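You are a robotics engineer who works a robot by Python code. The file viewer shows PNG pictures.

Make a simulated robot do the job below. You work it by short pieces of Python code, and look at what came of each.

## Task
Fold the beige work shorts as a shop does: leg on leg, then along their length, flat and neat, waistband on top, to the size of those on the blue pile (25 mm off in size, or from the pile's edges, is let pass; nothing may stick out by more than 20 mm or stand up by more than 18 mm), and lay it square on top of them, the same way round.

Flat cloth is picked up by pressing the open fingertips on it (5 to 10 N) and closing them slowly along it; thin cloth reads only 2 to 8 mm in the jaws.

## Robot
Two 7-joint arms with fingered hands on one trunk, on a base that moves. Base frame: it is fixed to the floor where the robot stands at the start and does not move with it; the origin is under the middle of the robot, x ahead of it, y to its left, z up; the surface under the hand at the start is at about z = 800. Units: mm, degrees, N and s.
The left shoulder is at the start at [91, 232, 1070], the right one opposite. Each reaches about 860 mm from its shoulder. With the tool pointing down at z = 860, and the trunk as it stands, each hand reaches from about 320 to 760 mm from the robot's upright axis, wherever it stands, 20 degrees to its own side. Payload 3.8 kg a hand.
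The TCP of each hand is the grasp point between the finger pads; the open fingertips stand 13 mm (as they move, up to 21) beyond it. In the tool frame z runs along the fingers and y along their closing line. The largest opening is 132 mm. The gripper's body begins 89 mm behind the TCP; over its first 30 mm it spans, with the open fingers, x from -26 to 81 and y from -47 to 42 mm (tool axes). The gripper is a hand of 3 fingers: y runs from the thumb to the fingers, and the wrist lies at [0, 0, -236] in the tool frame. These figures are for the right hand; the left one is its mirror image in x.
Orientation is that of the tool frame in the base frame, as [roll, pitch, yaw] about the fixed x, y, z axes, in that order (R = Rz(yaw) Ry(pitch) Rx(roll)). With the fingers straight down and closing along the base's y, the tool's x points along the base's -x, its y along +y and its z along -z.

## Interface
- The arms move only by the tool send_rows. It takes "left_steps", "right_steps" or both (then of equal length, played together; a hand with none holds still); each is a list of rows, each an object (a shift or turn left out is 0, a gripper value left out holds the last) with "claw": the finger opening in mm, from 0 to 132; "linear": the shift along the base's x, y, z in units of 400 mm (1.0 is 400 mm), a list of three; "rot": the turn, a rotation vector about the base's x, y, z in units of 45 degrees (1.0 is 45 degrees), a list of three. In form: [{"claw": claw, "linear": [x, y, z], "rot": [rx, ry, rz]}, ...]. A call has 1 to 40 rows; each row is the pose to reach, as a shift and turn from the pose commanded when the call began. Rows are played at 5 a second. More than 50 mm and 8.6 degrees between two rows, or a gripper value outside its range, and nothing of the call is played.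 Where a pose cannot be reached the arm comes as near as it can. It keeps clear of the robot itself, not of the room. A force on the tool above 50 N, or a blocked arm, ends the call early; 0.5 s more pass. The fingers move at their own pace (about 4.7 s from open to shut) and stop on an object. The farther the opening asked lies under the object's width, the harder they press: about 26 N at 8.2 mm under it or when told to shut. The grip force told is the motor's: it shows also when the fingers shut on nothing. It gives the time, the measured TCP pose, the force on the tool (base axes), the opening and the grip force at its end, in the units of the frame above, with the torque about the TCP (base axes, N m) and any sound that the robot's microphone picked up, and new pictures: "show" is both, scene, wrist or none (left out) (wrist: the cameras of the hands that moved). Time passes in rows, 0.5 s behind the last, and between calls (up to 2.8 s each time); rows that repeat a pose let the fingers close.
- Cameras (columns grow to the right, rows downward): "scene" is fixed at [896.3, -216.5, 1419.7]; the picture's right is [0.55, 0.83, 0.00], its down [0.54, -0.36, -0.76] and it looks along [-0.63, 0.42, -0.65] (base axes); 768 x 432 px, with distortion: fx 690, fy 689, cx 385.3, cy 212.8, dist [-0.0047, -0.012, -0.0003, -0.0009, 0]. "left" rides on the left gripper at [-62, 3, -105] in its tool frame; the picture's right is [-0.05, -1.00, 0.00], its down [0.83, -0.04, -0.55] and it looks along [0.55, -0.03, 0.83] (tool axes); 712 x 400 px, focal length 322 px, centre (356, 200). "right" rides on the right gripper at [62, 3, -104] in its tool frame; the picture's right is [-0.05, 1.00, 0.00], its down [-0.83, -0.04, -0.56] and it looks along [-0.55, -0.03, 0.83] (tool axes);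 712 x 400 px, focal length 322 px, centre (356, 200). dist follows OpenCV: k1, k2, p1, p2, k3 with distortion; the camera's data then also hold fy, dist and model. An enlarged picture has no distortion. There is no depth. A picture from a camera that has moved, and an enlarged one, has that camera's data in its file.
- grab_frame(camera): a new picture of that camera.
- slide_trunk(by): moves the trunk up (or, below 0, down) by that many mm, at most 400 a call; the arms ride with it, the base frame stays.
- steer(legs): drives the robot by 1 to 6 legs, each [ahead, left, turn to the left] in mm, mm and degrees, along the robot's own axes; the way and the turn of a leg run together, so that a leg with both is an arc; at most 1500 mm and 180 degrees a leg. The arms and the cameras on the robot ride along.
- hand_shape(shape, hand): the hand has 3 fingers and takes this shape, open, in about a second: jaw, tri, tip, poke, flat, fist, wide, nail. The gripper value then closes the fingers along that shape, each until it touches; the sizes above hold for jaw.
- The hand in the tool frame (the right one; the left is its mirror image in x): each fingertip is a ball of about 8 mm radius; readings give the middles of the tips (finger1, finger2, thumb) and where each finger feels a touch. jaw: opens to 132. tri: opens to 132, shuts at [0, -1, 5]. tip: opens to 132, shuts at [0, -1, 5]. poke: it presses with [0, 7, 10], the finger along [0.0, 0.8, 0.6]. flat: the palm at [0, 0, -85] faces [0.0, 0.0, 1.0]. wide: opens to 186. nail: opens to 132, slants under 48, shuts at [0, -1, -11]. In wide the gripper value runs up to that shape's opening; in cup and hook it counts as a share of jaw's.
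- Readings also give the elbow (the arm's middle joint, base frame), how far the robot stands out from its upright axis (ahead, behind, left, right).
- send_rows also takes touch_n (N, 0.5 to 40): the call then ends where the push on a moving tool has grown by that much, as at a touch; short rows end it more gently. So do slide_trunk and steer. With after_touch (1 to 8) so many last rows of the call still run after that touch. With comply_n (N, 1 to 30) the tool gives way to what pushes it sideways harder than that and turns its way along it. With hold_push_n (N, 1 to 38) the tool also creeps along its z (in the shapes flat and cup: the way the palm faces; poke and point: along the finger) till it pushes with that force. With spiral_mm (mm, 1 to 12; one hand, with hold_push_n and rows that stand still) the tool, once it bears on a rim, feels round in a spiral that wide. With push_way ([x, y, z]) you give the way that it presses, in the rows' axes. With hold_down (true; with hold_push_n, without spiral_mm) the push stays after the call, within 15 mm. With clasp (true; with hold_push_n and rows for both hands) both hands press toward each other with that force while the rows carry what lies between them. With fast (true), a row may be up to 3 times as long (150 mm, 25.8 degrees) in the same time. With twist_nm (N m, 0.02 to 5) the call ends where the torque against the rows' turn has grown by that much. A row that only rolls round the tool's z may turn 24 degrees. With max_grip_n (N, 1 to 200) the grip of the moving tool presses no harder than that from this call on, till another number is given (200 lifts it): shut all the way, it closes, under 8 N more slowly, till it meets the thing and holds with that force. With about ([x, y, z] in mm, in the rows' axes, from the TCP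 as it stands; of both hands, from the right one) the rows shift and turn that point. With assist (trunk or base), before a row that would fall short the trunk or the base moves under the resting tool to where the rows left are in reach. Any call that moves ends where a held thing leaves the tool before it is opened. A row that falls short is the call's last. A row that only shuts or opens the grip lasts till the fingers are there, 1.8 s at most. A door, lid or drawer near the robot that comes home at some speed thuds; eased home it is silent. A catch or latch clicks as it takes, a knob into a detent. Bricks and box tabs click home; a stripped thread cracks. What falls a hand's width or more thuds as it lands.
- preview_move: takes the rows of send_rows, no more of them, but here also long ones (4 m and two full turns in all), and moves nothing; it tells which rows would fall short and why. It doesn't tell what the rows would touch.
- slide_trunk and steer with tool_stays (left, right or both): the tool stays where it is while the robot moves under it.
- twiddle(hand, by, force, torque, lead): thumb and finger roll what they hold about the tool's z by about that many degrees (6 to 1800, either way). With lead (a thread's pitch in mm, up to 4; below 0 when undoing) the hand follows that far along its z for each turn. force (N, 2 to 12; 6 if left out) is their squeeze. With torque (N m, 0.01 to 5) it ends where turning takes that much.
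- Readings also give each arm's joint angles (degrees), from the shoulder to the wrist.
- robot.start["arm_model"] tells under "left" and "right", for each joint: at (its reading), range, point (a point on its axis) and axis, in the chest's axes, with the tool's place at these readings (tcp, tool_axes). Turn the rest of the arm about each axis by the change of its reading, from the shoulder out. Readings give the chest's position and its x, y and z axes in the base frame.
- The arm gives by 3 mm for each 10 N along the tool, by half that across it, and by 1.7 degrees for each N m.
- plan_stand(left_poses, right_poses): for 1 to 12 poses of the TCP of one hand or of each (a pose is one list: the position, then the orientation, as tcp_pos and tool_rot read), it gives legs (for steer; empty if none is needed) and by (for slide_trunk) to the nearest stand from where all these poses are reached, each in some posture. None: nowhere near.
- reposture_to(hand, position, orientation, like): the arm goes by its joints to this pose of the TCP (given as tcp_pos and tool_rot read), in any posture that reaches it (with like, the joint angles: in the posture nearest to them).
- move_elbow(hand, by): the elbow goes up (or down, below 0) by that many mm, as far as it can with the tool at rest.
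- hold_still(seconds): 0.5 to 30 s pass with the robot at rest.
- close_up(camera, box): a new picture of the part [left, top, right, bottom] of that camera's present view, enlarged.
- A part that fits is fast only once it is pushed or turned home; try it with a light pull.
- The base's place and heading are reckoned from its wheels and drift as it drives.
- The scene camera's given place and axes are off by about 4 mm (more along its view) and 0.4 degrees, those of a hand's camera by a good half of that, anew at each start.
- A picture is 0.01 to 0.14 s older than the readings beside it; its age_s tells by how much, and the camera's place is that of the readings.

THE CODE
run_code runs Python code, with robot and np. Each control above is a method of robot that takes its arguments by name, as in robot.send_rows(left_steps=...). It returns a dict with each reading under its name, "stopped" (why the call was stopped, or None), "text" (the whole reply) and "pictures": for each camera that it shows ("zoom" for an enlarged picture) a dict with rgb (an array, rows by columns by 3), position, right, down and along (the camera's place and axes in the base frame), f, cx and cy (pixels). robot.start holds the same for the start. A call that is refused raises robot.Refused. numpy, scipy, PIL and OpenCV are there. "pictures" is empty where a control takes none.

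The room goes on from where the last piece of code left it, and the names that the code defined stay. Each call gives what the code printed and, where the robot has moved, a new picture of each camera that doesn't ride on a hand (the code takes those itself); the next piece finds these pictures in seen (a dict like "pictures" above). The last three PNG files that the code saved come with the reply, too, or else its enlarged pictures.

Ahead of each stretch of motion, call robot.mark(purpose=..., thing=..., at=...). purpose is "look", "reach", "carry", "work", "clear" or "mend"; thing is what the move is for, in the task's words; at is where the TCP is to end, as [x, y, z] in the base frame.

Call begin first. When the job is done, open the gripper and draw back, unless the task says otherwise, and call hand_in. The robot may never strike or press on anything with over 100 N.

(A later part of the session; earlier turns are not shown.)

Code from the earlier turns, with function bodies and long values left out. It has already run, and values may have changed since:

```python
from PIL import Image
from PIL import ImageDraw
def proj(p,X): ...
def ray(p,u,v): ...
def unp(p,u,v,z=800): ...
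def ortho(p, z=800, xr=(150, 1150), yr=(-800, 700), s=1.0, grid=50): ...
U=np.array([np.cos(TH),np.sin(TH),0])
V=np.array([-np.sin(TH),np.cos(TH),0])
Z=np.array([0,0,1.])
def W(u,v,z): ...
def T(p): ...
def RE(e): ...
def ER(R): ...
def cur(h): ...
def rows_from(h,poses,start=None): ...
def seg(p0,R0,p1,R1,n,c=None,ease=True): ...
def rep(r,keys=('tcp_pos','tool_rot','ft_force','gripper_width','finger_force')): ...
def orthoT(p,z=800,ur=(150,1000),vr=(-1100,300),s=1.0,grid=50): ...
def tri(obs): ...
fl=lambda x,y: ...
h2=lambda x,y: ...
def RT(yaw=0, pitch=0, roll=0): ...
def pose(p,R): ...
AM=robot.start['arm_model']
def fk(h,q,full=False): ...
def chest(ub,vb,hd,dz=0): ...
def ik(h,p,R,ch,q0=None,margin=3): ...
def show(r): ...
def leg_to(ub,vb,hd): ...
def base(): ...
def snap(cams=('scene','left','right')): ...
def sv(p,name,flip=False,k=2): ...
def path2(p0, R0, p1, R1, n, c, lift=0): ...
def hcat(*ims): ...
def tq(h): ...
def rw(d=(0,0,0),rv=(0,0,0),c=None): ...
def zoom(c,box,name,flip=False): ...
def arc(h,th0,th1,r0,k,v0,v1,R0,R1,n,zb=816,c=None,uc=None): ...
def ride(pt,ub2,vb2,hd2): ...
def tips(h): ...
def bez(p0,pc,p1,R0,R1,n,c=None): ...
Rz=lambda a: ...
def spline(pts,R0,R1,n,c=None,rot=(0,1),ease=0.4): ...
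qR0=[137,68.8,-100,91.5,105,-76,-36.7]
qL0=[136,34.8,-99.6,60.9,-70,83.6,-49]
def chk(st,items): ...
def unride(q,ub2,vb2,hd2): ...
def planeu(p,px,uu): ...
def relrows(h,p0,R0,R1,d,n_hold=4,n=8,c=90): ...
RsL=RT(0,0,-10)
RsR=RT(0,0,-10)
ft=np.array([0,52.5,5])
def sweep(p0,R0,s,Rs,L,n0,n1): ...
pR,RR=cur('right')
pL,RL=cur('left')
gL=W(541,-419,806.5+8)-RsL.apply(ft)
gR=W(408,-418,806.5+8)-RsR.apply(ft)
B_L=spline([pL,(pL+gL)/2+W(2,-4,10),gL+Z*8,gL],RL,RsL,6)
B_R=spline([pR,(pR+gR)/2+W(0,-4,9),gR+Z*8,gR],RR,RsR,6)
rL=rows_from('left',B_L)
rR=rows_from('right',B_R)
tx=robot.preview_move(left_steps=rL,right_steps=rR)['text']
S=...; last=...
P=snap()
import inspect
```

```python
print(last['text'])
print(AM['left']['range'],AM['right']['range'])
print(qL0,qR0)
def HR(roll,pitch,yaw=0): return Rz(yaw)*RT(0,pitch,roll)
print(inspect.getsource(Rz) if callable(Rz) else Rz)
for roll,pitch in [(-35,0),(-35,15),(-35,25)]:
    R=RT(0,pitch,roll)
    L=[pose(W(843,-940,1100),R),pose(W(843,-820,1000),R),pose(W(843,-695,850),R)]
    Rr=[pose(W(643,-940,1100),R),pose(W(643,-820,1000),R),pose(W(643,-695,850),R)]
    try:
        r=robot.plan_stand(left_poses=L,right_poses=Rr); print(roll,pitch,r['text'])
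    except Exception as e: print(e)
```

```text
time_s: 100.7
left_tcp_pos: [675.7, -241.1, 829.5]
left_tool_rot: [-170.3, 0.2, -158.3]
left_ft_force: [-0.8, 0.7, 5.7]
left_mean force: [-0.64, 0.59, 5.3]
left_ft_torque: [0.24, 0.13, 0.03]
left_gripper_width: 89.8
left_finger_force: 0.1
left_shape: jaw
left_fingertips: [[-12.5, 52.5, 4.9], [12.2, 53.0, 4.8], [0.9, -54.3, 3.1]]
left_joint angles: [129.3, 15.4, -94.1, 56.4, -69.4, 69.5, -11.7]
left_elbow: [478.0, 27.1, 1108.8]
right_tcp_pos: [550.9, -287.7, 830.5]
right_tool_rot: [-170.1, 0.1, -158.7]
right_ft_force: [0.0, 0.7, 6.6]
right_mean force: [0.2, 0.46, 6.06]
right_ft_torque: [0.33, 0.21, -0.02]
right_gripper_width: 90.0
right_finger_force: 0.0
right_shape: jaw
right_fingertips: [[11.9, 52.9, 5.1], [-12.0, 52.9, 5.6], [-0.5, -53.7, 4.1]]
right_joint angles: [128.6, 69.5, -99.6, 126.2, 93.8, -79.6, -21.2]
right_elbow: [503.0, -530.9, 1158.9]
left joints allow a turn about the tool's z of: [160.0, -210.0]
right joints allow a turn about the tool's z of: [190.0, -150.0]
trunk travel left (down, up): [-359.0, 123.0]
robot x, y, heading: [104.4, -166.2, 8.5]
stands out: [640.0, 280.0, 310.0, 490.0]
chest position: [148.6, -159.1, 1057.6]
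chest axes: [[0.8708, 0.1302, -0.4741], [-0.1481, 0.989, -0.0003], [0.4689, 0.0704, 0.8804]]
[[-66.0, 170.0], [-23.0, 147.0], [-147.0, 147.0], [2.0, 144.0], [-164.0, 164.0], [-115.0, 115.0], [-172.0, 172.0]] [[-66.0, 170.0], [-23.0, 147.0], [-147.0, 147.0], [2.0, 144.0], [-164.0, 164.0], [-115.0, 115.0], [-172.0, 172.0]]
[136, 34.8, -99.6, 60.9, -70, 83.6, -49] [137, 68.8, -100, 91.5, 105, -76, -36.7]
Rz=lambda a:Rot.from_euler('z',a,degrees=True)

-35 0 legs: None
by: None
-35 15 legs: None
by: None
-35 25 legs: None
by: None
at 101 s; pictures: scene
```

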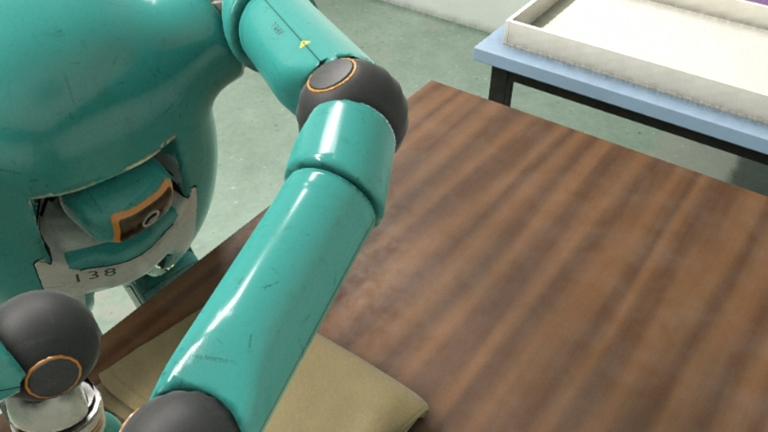

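```python
import itertools,time
def marg(h,p,R,st,q0=None):
    q,e,ea=ik(h,p,R,chest(*st),(qR0 if h=='right' else qL0) if q0 is None else q0,margin=2)
    return q,e,ea
t0=time.time()
for hd in(-5,-15,-25):
  for vb in(-650,-720,-790):
    for pitch in(15,25):
        st=(90,vb,hd); s=''
        for (v,z,roll) in[(-940,1100,-45),(-820,990,-35),(-695,850,-30)]:
            R=RT(0,pitch,roll)
            for h,u in(('left',843),('right',643)):
                q,e,ea=marg(h,W(u,v,z),R,st); s+=f' |{h[0]} el{q[3]:.0f} j6 {q[5]:.0f} e{e:.0f}/{ea:.0f}'
        print(st,pitch,s)
print(time.time()-t0)
for L in ([pose(W(843,-695,850),RT(0,15,-35))],[pose(W(843,-940,1100),RT(0,15,-35))],[pose(W(900,-800,850),RT(0,0,0))],[pose(W(960,-800,850),RT(0,0,0))]):
    r=robot.plan_stand(left_poses=L); print(r['text'])
```

```text
(90, -650, -5) 15  |l el11 j6 51 e41/11 |r el91 j6 -107 e0/0 |l el11 j6 64 e10/3 |r el91 j6 -98 e0/0 |l el42 j6 54 e0/0 |r el77 j6 -89 e0/0
(90, -650, -5) 25  |l el11 j6 48 e28/7 |r el102 j6 -103 e0/0 |l el32 j6 53 e0/0 |r el101 j6 -94 e0/0 |l el61 j6 40 e0/0 |r el88 j6 -86 e0/0
(90, -720, -5) 15  |l el11 j6 60 e23/7 |r el85 j6 -109 e0/0 |l el21 j6 68 e0/0 |r el80 j6 -100 e0/0 |l el51 j6 54 e0/0 |r el60 j6 -92 e0/0
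(90, -720, -5) 25  |l el11 j6 56 e9/3 |r el97 j6 -104 e0/0 |l el51 j6 50 e0/0 |r el92 j6 -95 e0/0 |l el67 j6 39 e0/0 |r el73 j6 -87 e0/0
(90, -790, -5) 15  |l el11 j6 67 e11/3 |r el76 j6 -111 e0/0 |l el40 j6 65 e0/0 |r el66 j6 -102 e0/0 |l el54 j6 56 e0/0 |r el29 j6 -96 e0/0
(90, -790, -5) 25  |l el32 j6 56 e0/0 |r el88 j6 -105 e0/0 |l el61 j6 50 e0/0 |r el79 j6 -96 e0/0 |l el70 j6 40 e0/0 |r el51 j6 -90 e0/0
(90, -650, -15) 15  |l el11 j6 59 e19/6 |r el79 j6 -102 e0/0 |l el40 j6 61 e0/0 |r el78 j6 -96 e0/0 |l el64 j6 48 e0/0 |r el62 j6 -88 e0/0
(90, -650, -15) 25  |l el11 j6 56 e6/2 |r el92 j6 -99 e0/0 |l el59 j6 48 e0/0 |r el90 j6 -90 e0/0 |l el77 j6 36 e0/0 |r el75 j6 -84 e0/0
(90, -720, -15) 15  |l el11 j6 68 e4/1 |r el72 j6 -105 e0/0 |l el54 j6 59 e0/0 |r el66 j6 -98 e0/0 |l el69 j6 48 e0/0 |r el39 j6 -92 e0/0
(90, -720, -15) 25  |l el42 j6 52 e0/0 |r el86 j6 -99 e0/0 |l el70 j6 47 e0/0 |r el80 j6 -92 e0/0 |l el82 j6 35 e0/0 |r el58 j6 -85 e0/0
(90, -790, -15) 15  |l el37 j6 65 e0/0 |r el61 j6 -108 e0/0 |l el62 j6 59 e0/0 |r el48 j6 -102 e0/0 |l el70 j6 50 e0/0 |r el23 j6 -95 e14/5
(90, -790, -15) 25  |l el58 j6 51 e0/0 |r el76 j6 -101 e0/0 |l el76 j6 47 e0/0 |r el66 j6 -94 e0/0 |l el83 j6 35 e0/0 |r el29 j6 -94 e2/1
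(90, -650, -25) 15  |l el15 j6 66 e0/0 |r el65 j6 -98 e0/0 |l el62 j6 55 e0/0 |r el63 j6 -94 e0/0 |l el78 j6 43 e0/0 |r el43 j6 -88 e0/0
(90, -650, -25) 25  |l el46 j6 50 e0/0 |r el80 j6 -91 e0/0 |l el75 j6 46 e0/0 |r el78 j6 -87 e0/0 |l el89 j6 34 e0/0 |r el61 j6 -81 e0/0
(90, -720, -25) 15  |l el47 j6 60 e0/0 |r el57 j6 -102 e0/0 |l el71 j6 55 e0/0 |r el49 j6 -97 e0/0 |l el81 j6 43 e0/0 |r el29 j6 -93 e10/3
(90, -720, -25) 25  |l el63 j6 49 e0/0 |r el73 j6 -94 e0/0 |l el83 j6 46 e0/0 |r el67 j6 -89 e0/0 |l el92 j6 32 e0/0 |r el38 j6 -84 e0/0
(90, -790, -25) 15  |l el59 j6 60 e0/0 |r el42 j6 -105 e0/0 |l el76 j6 56 e0/0 |r el13 j6 -103 e1/0 |l el81 j6 45 e0/0 |r el35 j6 -87 e32/11
(90, -790, -25) 25  |l el73 j6 49 e0/0 |r el63 j6 -97 e0/0 |l el88 j6 46 e0/0 |r el50 j6 -92 e0/0 |l el93 j6 31 e0/0 |r el40 j6 -86 e21/7
7.1652281284332275
legs: [[75.0, -225.0, 0.0], [0.0, 0.0, -60.0]]
by: 0.0
legs: [[150.0, -525.0, 0.0], [0.0, 0.0, -30.0]]
by: 0.0
legs: None
by: None
legs: None
by: None
at 101 s; pictures: scene
```

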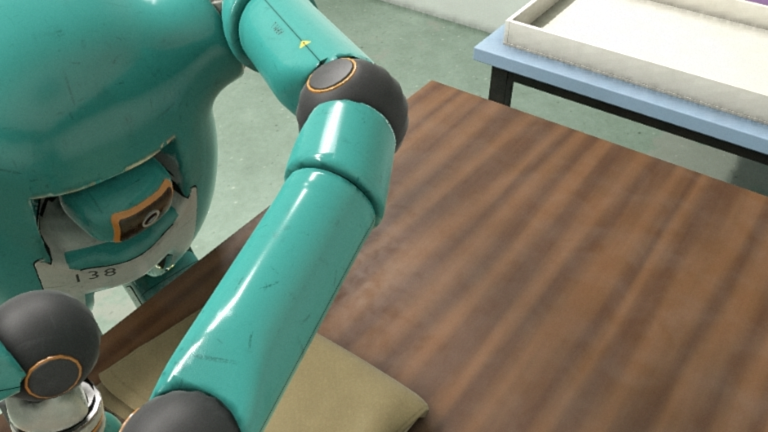

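```python
for st in[(-80,-190,-15),(-120,-190,-15),(-160,-190,-15),(-120,-120,-20),(-120,-190,-20),(-160,-250,-20)]:
  for roll in(-35,-45):
    s=''
    for (v,z,ro) in[(-175,822,roll),(-330,1090,-40)]:
        for h,u,pi in(('left',525,20),('right',325,18)):
            q,e,ea=marg(h,W(u,v,z),RT(0,pi,ro),st); s+=f' |{h[0]} '+str(np.round(q).astype(int).tolist())+f' e{e:.0f}'
    print(st,roll,s)
```

```text
(-80, -190, -15) -35  |l [110, 83, -93, 115, -105, 32, -2] e0 |r [146, -3, -104, 84, 99, -92, 0] e0 |l [137, 64, -80, 94, -80, 57, -2] e0 |r [168, 34, -97, 102, 110, -107, -22] e0
(-80, -190, -15) -45  |l [104, 86, -91, 115, -102, 19, -5] e0 |r [146, -10, -106, 75, 100, -100, -5] e0 |l [137, 64, -80, 94, -80, 57, -2] e0 |r [168, 34, -97, 102, 110, -107, -22] e0
(-120, -190, -15) -35  |l [115, 79, -99, 106, -93, 29, -13] e0 |r [144, -4, -105, 76, 97, -92, -7] e0 |l [141, 61, -89, 85, -71, 53, -12] e0 |r [166, 32, -99, 94, 106, -106, -28] e0
(-120, -190, -15) -45  |l [115, 82, -105, 105, -79, 14, -26] e0 |r [143, -11, -108, 66, 97, -100, -13] e0 |l [141, 61, -89, 85, -71, 53, -12] e0 |r [166, 32, -99, 94, 106, -106, -28] e0
(-160, -190, -15) -35  |l [116, 75, -101, 95, -80, 28, -27] e0 |r [142, -5, -106, 66, 96, -92, -15] e0 |l [139, 58, -89, 74, -67, 54, -21] e0 |r [163, 29, -101, 85, 103, -105, -35] e0
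(-160, -190, -15) -45  |l [109, 78, -96, 95, -65, 20, -42] e0 |r [140, -13, -110, 55, 95, -99, -21] e0 |l [139, 58, -89, 74, -67, 54, -21] e0 |r [163, 29, -101, 85, 103, -105, -35] e0
(-120, -120, -20) -35  |l [110, 77, -91, 107, -105, 34, 1] e0 |r [144, 3, -105, 87, 93, -89, -7] e0 |l [142, 58, -91, 81, -75, 53, -6] e0 |r [164, 38, -100, 98, 101, -103, -34] e0
(-120, -120, -20) -45  |l [101, 80, -85, 108, -106, 23, 0] e0 |r [144, -4, -108, 79, 93, -96, -11] e0 |l [142, 58, -91, 81, -75, 53, -6] e0 |r [164, 38, -100, 98, 101, -103, -34] e0
(-120, -190, -20) -35  |l [115, 88, -101, 110, -95, 27, -11] e0 |r [145, -9, -104, 70, 97, -92, -12] e0 |l [142, 70, -91, 91, -73, 54, -9] e0 |r [166, 27, -98, 89, 105, -105, -32] e0
(-120, -190, -20) -45  |l [116, 90, -109, 110, -82, 12, -23] e0 |r [144, -17, -107, 60, 96, -99, -17] e0 |l [142, 70, -91, 91, -73, 54, -9] e0 |r [166, 27, -98, 89, 105, -105, -32] e0
(-160, -250, -20) -35  |l [116, 91, -106, 101, -70, 26, -41] e0 |r [134, -21, -90, 43, 77, -101, -26] e6 |l [139, 75, -91, 86, -67, 55, -22] e0 |r [165, 13, -98, 68, 104, -106, -39] e0
(-160, -250, -20) -45  |l [103, 93, -95, 100, -47, 20, -63] e0 |r [132, -21, -90, 46, 71, -106, -27] e20 |l [139, 75, -91, 86, -67, 55, -22] e0 |r [165, 13, -98, 68, 104, -106, -39] e0
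at 101 s; pictures: none, as the robot has not moved
```

```python
st=(-110,-110,-16)
pl,Rl=cur('left'); pr,Rr=cur('right')
gl=W(610,-365,915); gr=W(455,-365,915)
print(ride(gl,*st),ride(gr,*st),leg_to(*st))
n=7
L=bez(pl,pl+W(0,0,65),gl,Rl,RT(0,12,-24),n,70); Rw=bez(pr,pr+W(0,0,65),gr,Rr,RT(0,10,-24),n,70)
# keep the opening until the tips are off the cloth
L[0]=(L[0][0],L[0][1],None); Rw[0]=(Rw[0][0],Rw[0][1],None)
ls=rows_from('left',L); rs=rows_from('right',Rw)
pv=robot.preview_move(left_steps=ls,right_steps=rs); print(pv['text'])
```

```text
[ 452.6 -313.9  915. ] [ 297.8 -305.3  915. ] [-162.88655357520318, 43.64419310966138, -3.1999999999999993]
every row is in reach
left fingertips at the last pose, as now bent (base frame): [[696.0, -70.0, 887.0], [675.0, -81.0, 883.0], [720.0, -166.0, 930.0]]
right fingertips at the last pose, as now bent (base frame): [[530.0, -137.0, 884.0], [552.0, -127.0, 887.0], [576.0, -222.0, 931.0]]
at 101 s; pictures: scene
```

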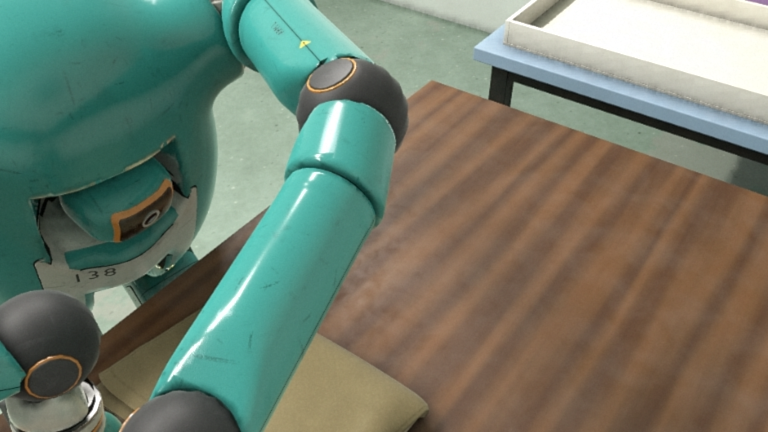

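```python
robot.mark(purpose="reach",thing="fold edge of the beige work shorts",at=W(525,-170,830).round().tolist())
last=robot.send_rows(left_steps=ls,right_steps=rs); rep(last)
PA=snap()
last=robot.steer(legs=[leg_to(*st)]); rep(last); print(base())
PB=snap()
hcat_ims=[]
sv(PB['scene'],'s.png',False)
a=Image.new('RGB',(1424,800))
a.paste(Image.fromarray(PA['left']['rgb']),(0,0)); a.paste(Image.fromarray(PA['right']['rgb'][::-1,::-1]),(712,0))
a.paste(Image.fromarray(PB['left']['rgb']),(0,400)); a.paste(Image.fromarray(PB['right']['rgb'][::-1,::-1]),(712,400))
a.save('h.png')
```

```text
t 103.2 stopped None
left uvz [ 610.2 -365.4  911.5] tcp_pos=[701.3, -118.8, 911.5] tool_rot=[-155.1, 11.2, -154.0] ft_force=[0.2, 0.3, -0.1] gripper_width=69.1 finger_force=0.1
right uvz [ 454.6 -365.4  912.2] tcp_pos=[556.3, -175.3, 912.2] tool_rot=[-155.4, 8.6, -154.7] ft_force=[0.4, 0.2, -0.3] gripper_width=68.4 finger_force=0.0
t 105.2 stopped None
left uvz [ 453.4 -313.5  910.7] tcp_pos=[536.3, -127.4, 910.7] tool_rot=[-155.2, 11.1, -157.1] ft_force=[-0.4, 0.1, 0.0] gripper_width=69.4 finger_force=0.1
right uvz [ 297.9 -305.1  911.8] tcp_pos=[388.4, -176.0, 911.8] tool_rot=[-155.4, 8.9, -157.7] ft_force=[0.2, 0.1, -0.1] gripper_width=68.9 finger_force=0.2
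(array([-107.7, -112. ]), np.float64(-15.7))
at 105 s; pictures: scene, s.png, h.png
```

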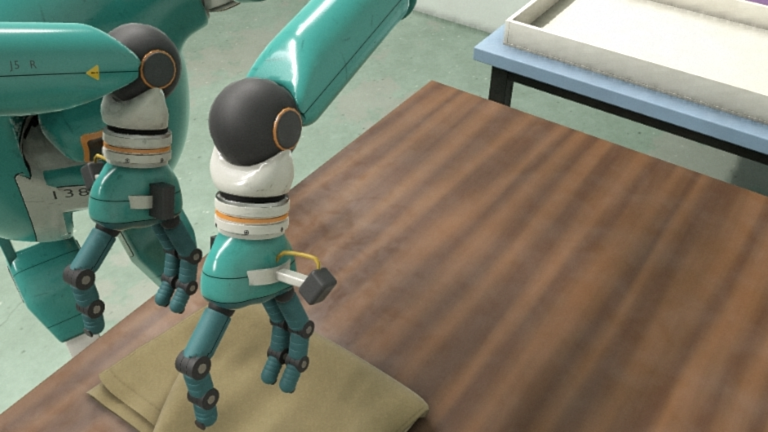

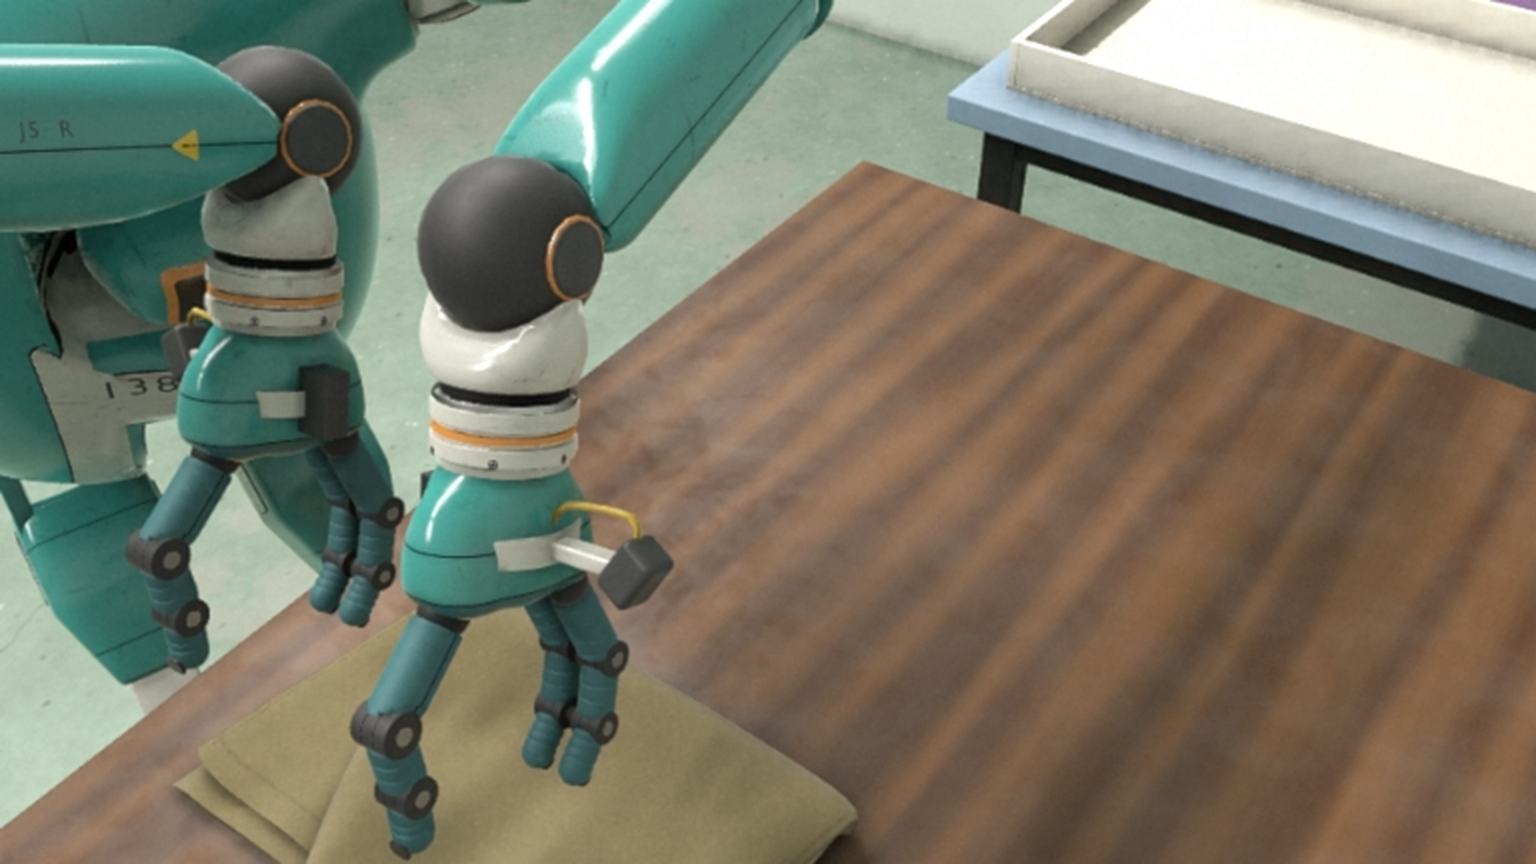

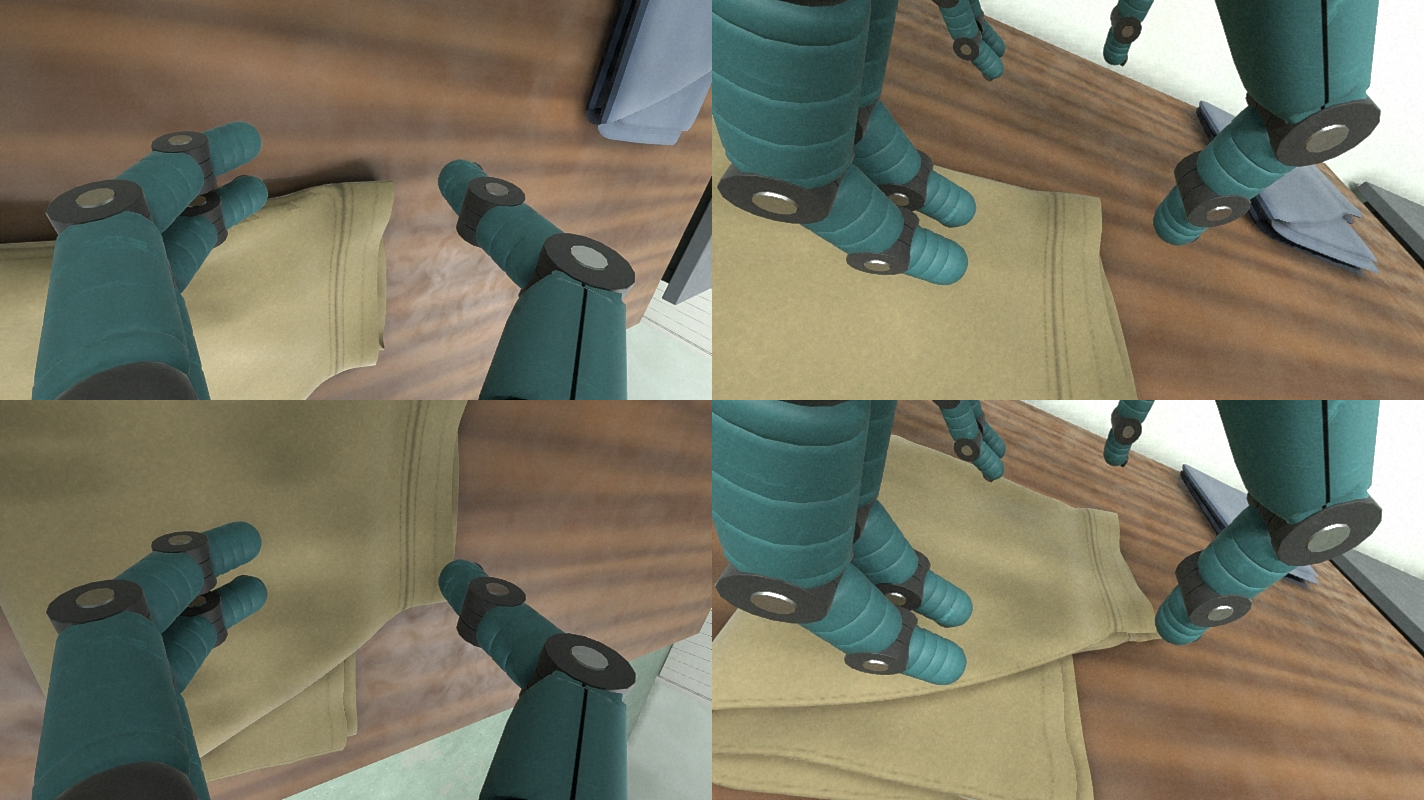

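```python
RG=RT(0,18,-40)
def tcp_for(fp,c,R=RG): # TCP that puts the middle of the finger pair at fp
    return fp-R.apply([0,c/2+8,5])
pl,Rl=cur('left'); pr,Rr=cur('right')
gl=tcp_for(W(522,-138,832),52); gr=tcp_for(W(328,-138,832),52)
print(T(gl),T(gr))
n=9
L=bez(pl,gl+W(-5,5,55),gl,Rl,RG,n,52); Rw=bez(pr,gr+W(-3,5,55),gr,Rr,RG,n,52)
print([T(p+R.apply([0,34,5])).round().tolist() for p,R,c in L])
ls=rows_from('left',L); rs=rows_from('right',Rw)
pv=robot.preview_move(left_steps=ls,right_steps=rs); print(pv['text'])
if 'every row is in reach' in pv['text']:
    robot.mark(purpose="reach",thing="fold edge of the beige work shorts",at=gl.round().tolist())
    last=robot.send_rows(left_steps=ls,right_steps=rs); rep(last)
    print(last['left_joint angles'],last['right_joint angles'])
    PC=snap(); sv(PC['scene'],'s.png',False); sv(PC['left'],'l.png',False); sv(PC['right'],'r.png',True)
    print([T(t) for t in tips('left')],[T(t) for t in tips('right')])
```

```text
[ 520.5 -161.   857.5] [ 326.5 -161.   857.5]
[[466.0, -261.0, 892.0], [477.0, -233.0, 890.0], [488.0, -206.0, 886.0], [499.0, -181.0, 880.0], [507.0, -161.0, 872.0], [514.0, -148.0, 862.0], [518.0, -140.0, 852.0], [521.0, -138.0, 841.0], [522.0, -138.0, 832.0]]
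every row is in reach
left fingertips at the last pose, as now bent (base frame): [[543.0, 74.0, 830.0], [524.0, 61.0, 824.0], [557.0, 6.0, 883.0]]
right fingertips at the last pose, as now bent (base frame): [[344.0, -10.0, 824.0], [363.0, 4.0, 829.0], [377.0, -64.0, 883.0]]
t 107.5 stopped None
left uvz [ 519.8 -160.2  858.1] tcp_pos=[542.5, 39.6, 858.1] tool_rot=[-138.5, 13.7, -147.2] ft_force=[-0.3, 0.0, 0.3] gripper_width=52.1 finger_force=0.1
right uvz [ 326.1 -160.3  857.5] tcp_pos=[362.1, -30.9, 857.5] tool_rot=[-138.6, 13.6, -147.1] ft_force=[0.0, 0.4, -0.2] gripper_width=51.8 finger_force=0.1
[118.0, 75.4, -97.4, 106.2, -92.0, 28.1, -7.2] [142.5, 6.4, -100.9, 88.8, 92.6, -100.0, -5.5]
[array([ 533.2, -134.8,  835.3]), array([ 509.9, -140.2,  829.5]), array([ 520.7, -189.9,  877.5])] [array([ 316.8, -139.2,  828.7]), array([ 338.5, -135.1,  835. ]), array([ 327.6, -189.4,  876.8])]
at 108 s; pictures: scene, s.png, l.png, r.png
```

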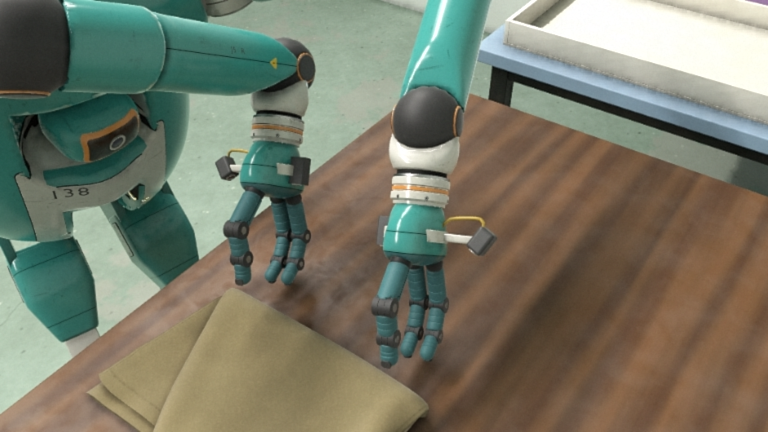

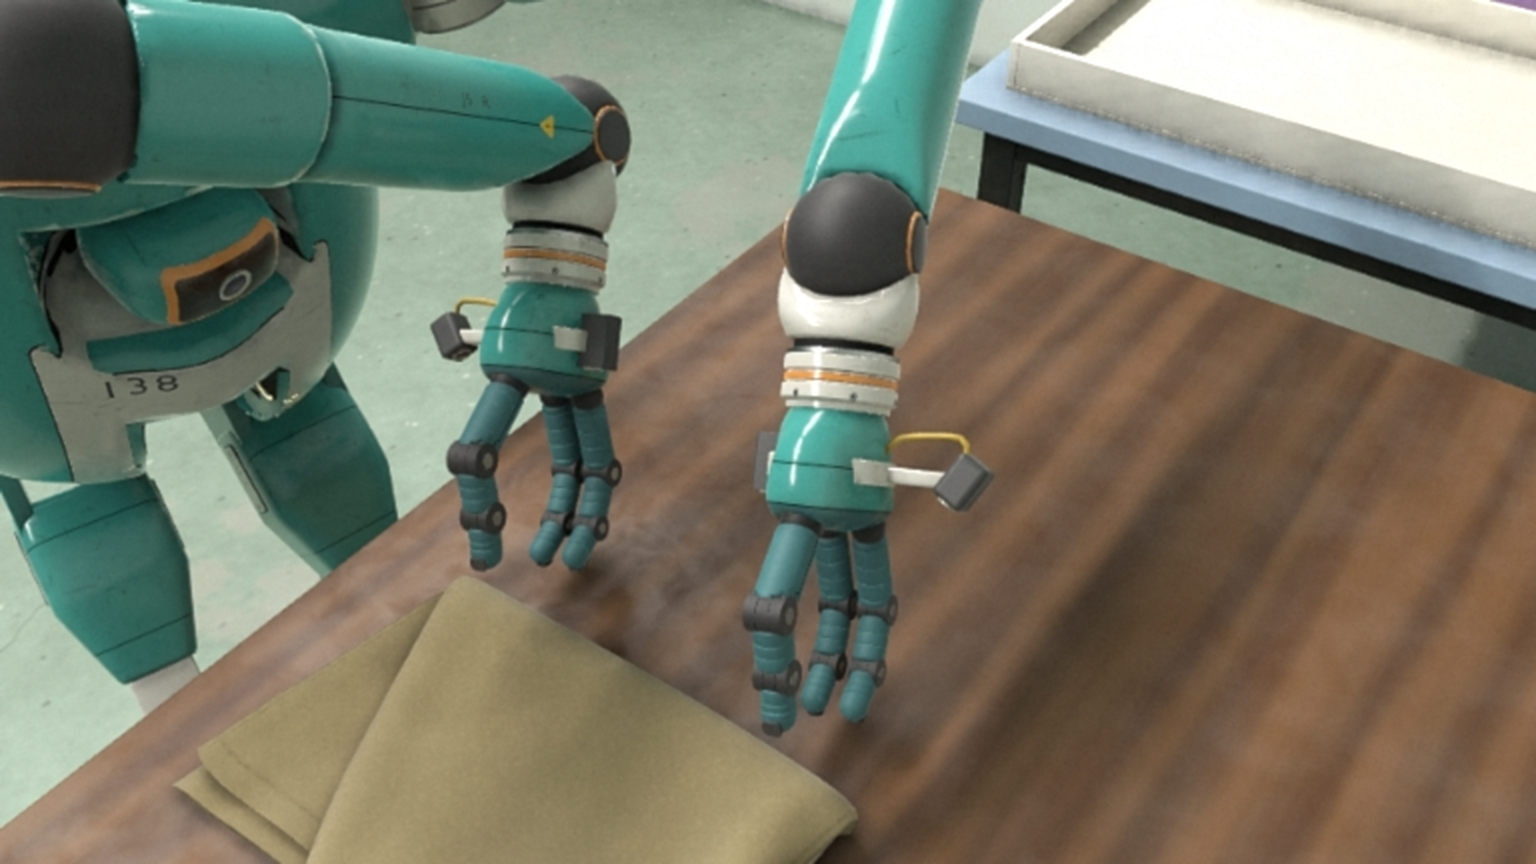

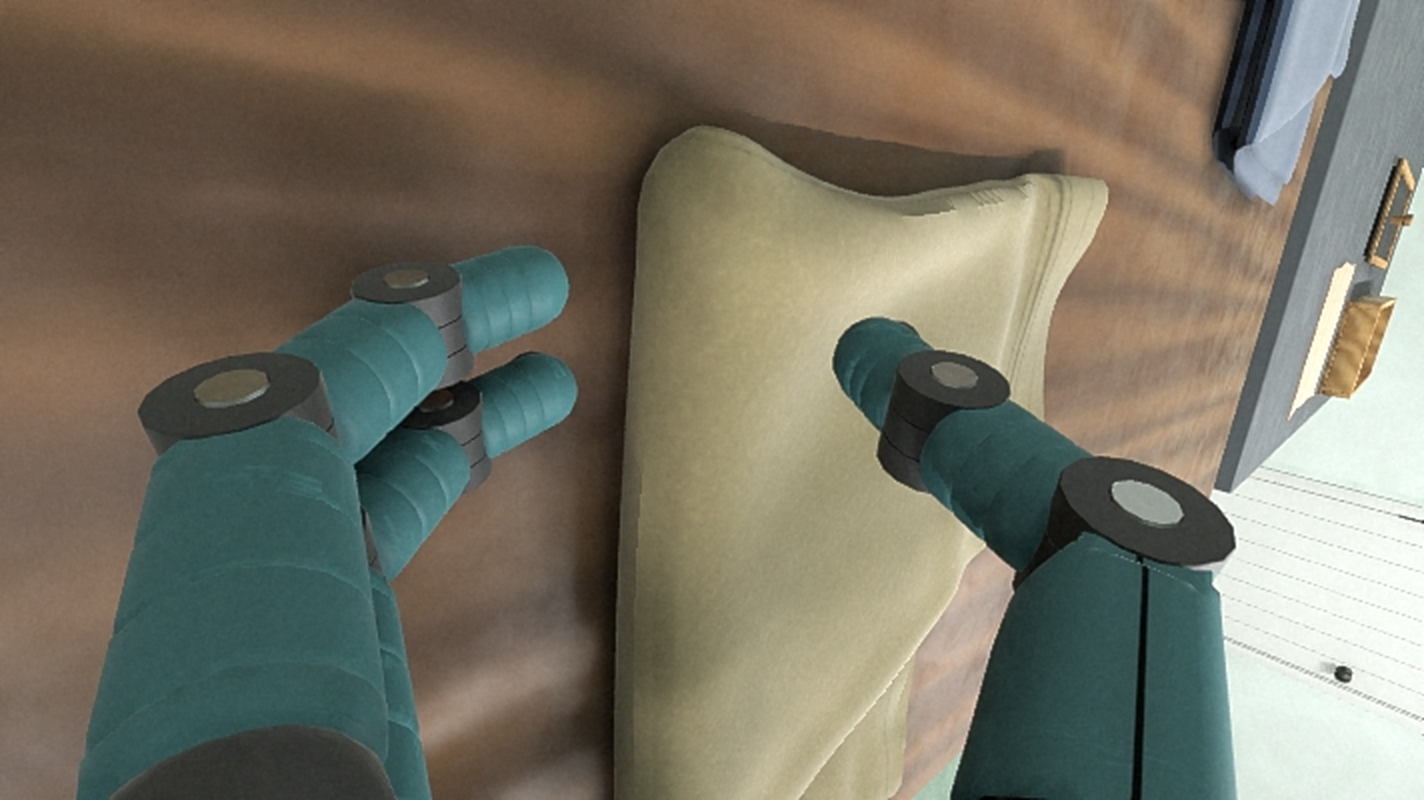

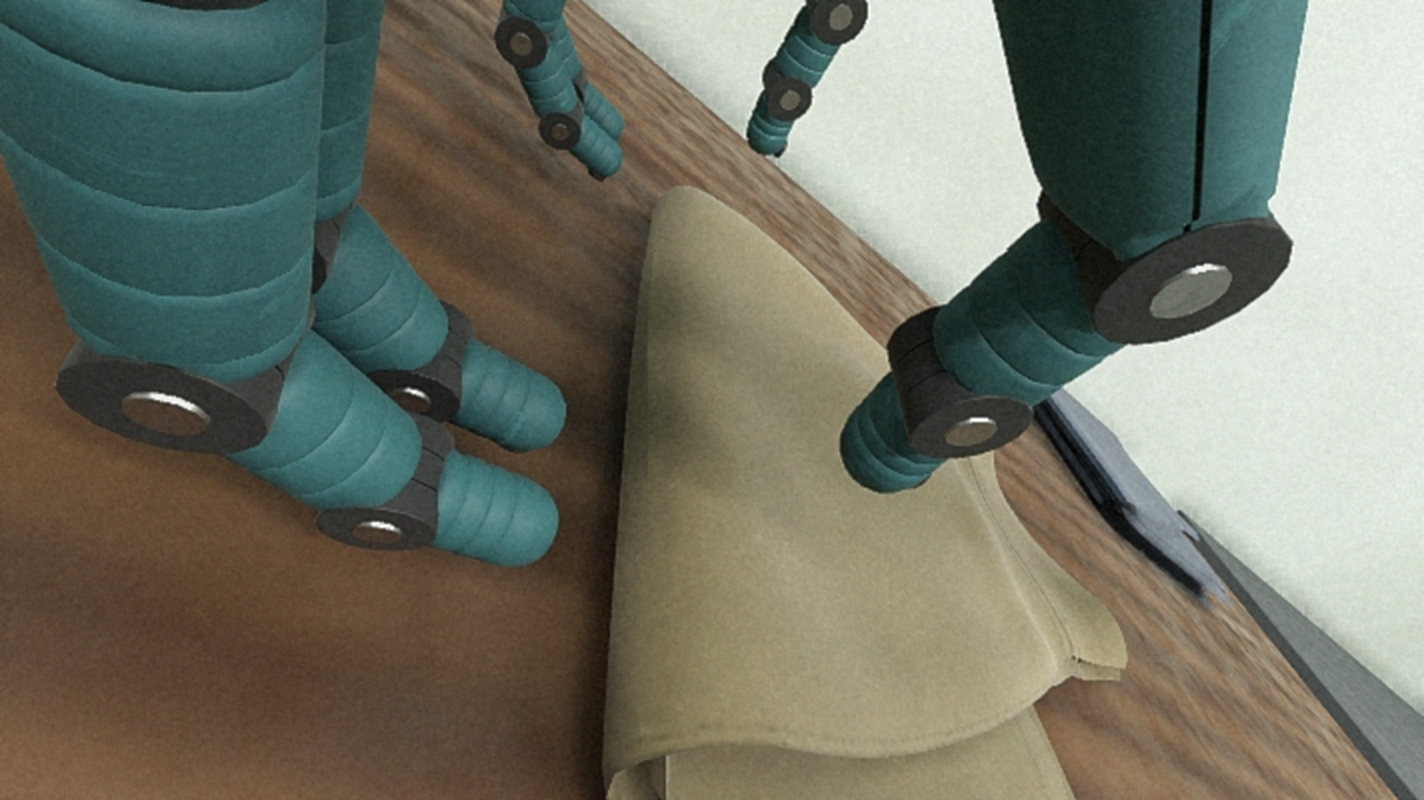

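```python
def tang(p,px):
    c=T(p['position']); d=ray(p,*px); dd=np.array([d@U,d@V,d@Z])
    out=[]
    for r in(13,17,20):
        # circle of radius r on table, tangent to the line, lying on the -v side
        e=dd[1:]/np.linalg.norm(dd[1:]); nrm=np.array([e[1],-e[0]]); 
        if nrm[0]>0:nrm=-nrm
        zc=801+r; vc=c[1]+(r-(zc-c[2])*nrm[1])/nrm[0]
        out.append((r,round(vc,1)))
    t=(810-c[2])/dd[2]
    return 'u %.0f'%(c[0]+t*dd[0]),'ang %.0f'%np.degrees(np.arctan2(-e[1],-e[0])),out
for px in[(640,200),(630,350),(620,500),(615,700)]: print('L',tang(PC['left'],h2(*px)))
for px in[(650,230),(632,350),(620,480),(610,620),(605,750)]: print('R',tang(PC['right'],fl(*px)))
# scene vs robot frame
im=Image.fromarray(PC['scene']['rgb']).resize((1536,864),Image.LANCZOS); d=ImageDraw.Draw(im)
for h in('left','right'):
    for t in tips(h):
        q=proj(PC['scene'],t); x,y=2*q[0]+.5,2*q[1]+.5; d.ellipse([x-3,y-3,x+3,y+3],fill='red')
im.crop((380,450,950,860)).resize((1140,820)).save('s.png')
z1=zoom('right',[330,0,460,73],'z1.png',True)
print(T(unp(PC['left'],*h2(700,126),830)),T(unp(PC['right'],*fl(640,760),828)))
```

```text
L ('u 551', 'ang 55', [(13, np.float64(-189.2)), (17, np.float64(-191.3)), (20, np.float64(-192.9))])
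L ('u 513', 'ang 56', [(13, np.float64(-186.8)), (17, np.float64(-188.9)), (20, np.float64(-190.5))])
L ('u 472', 'ang 57', [(13, np.float64(-184.1)), (17, np.float64(-186.2)), (20, np.float64(-187.9))])
L ('u 407', 'ang 57', [(13, np.float64(-182.9)), (17, np.float64(-185.1)), (20, np.float64(-186.7))])
R ('u 524', 'ang 57', [(13, np.float64(-187.6)), (17, np.float64(-189.7)), (20, np.float64(-191.4))])
R ('u 419', 'ang 59', [(13, np.float64(-182.9)), (17, np.float64(-185.2)), (20, np.float64(-186.9))])
R ('u 357', 'ang 59', [(13, np.float64(-182.5)), (17, np.float64(-184.7)), (20, np.float64(-186.5))])
R ('u 315', 'ang 59', [(13, np.float64(-182.9)), (17, np.float64(-185.2)), (20, np.float64(-186.9))])
R ('u 289', 'ang 59', [(13, np.float64(-184.1)), (17, np.float64(-186.4)), (20, np.float64(-188.1))])
[ 566.4 -177.9  830. ] [ 279.9 -166.9  828. ]
at 108 s; pictures: s.png, z1.png
```

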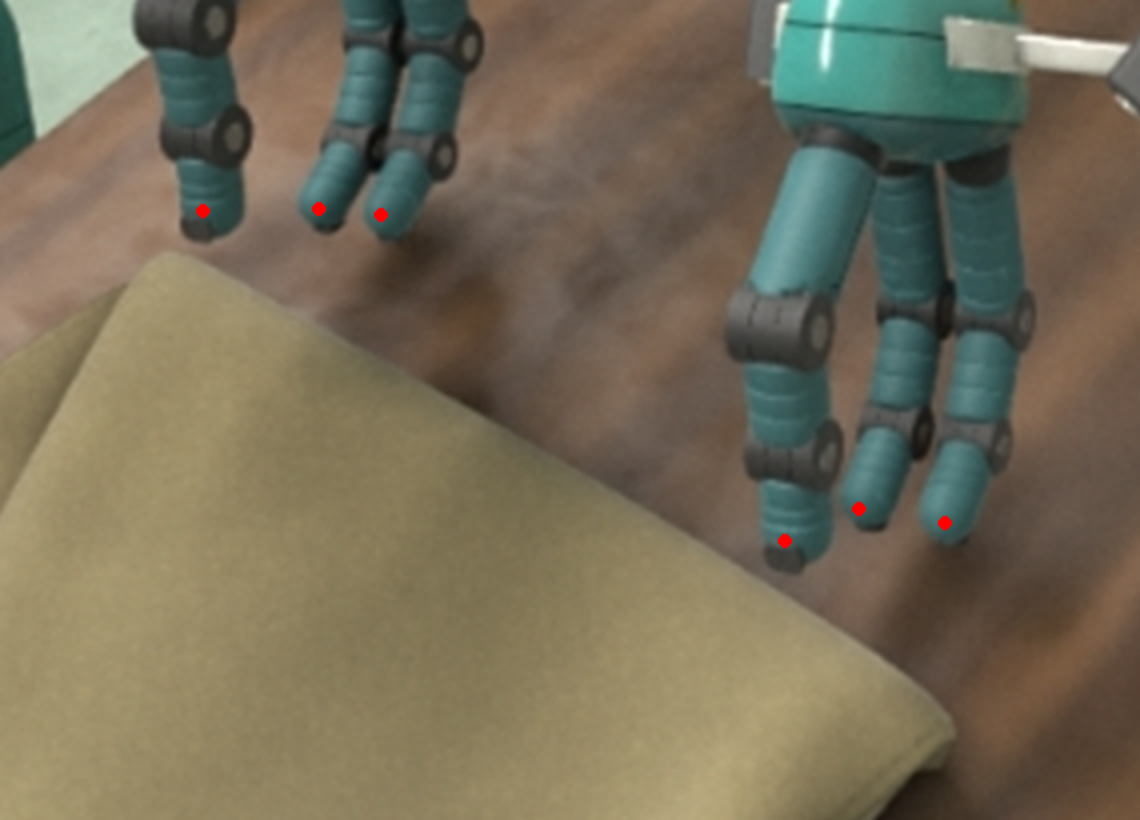

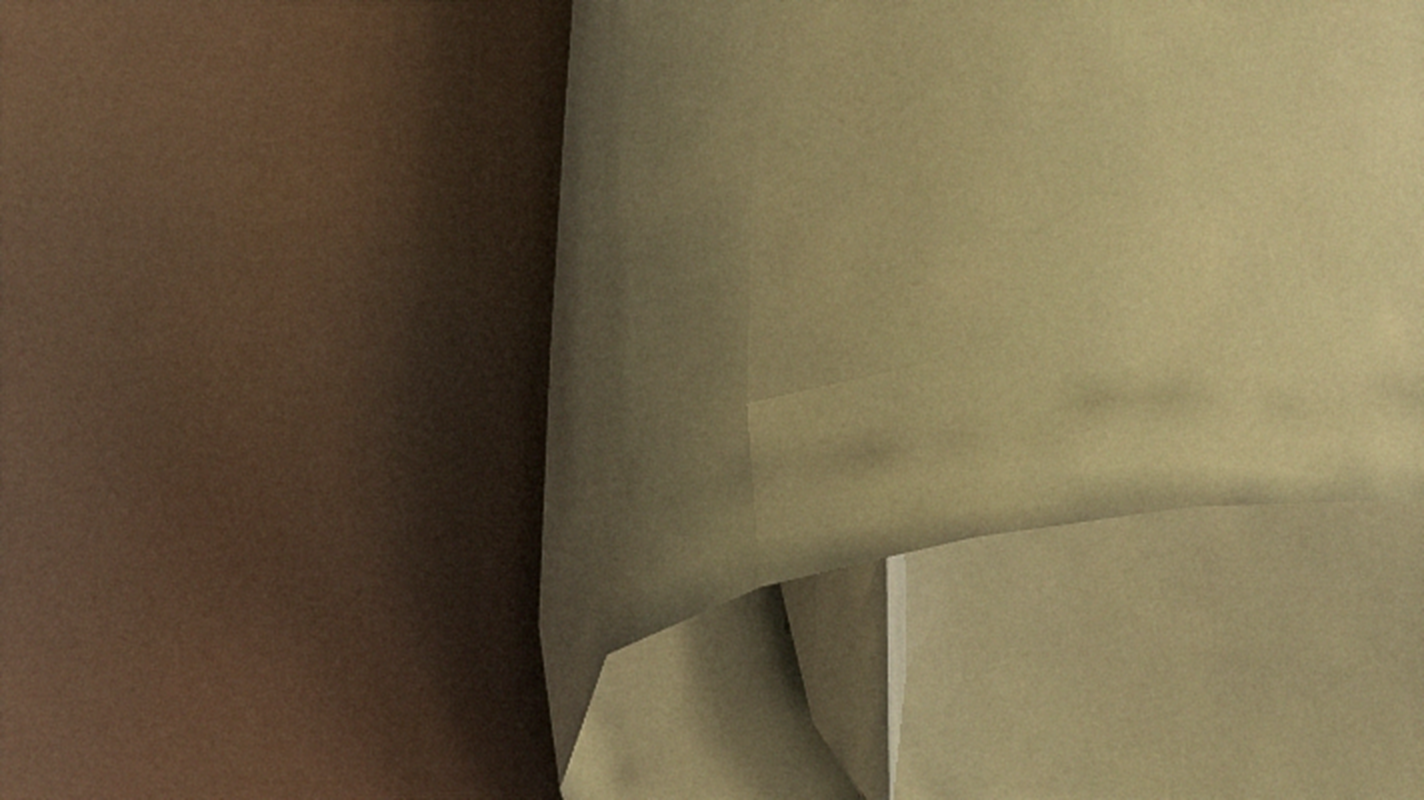

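```python
for px,zs in[((895,700),(805,808,812)),((780,590),(805,815,825)),((815,720),(805,815,825)),((608,655),(815,825,832)),((565,790),(805,812,820)),((890,557),(825,832,836))]:
    print(px,[T(unp(z1,*fl(*px),z)).tolist() for z in zs])
print(T(PC['right']['position']))
zs=zoom('scene',[190,270,300,332],'z2.png')
zs2=zoom('scene',[370,370,480,432],'z3.png')
```

```text
(895, 700) [[289.0, -189.1, 805.0], [287.5, -186.9, 808.0], [285.6, -183.9, 812.0]]
(780, 590) [[291.6, -183.9, 805.0], [286.6, -176.9, 815.0], [281.5, -170.0, 825.0]]
(815, 720) [[287.6, -185.6, 805.0], [282.9, -178.5, 815.0], [278.2, -171.4, 825.0]]
(608, 655) [[283.2, -170.4, 815.0], [278.5, -164.1, 825.0], [275.2, -159.7, 832.0]]
(565, 790) [[283.4, -175.3, 805.0], [280.4, -171.0, 812.0], [276.9, -166.1, 820.0]]
(890, 557) [[283.4, -174.1, 825.0], [279.7, -168.9, 832.0], [277.6, -165.9, 836.0]]
[ 235.1 -105.7  917.4]
at 108 s; pictures: z2.png, z3.png
```

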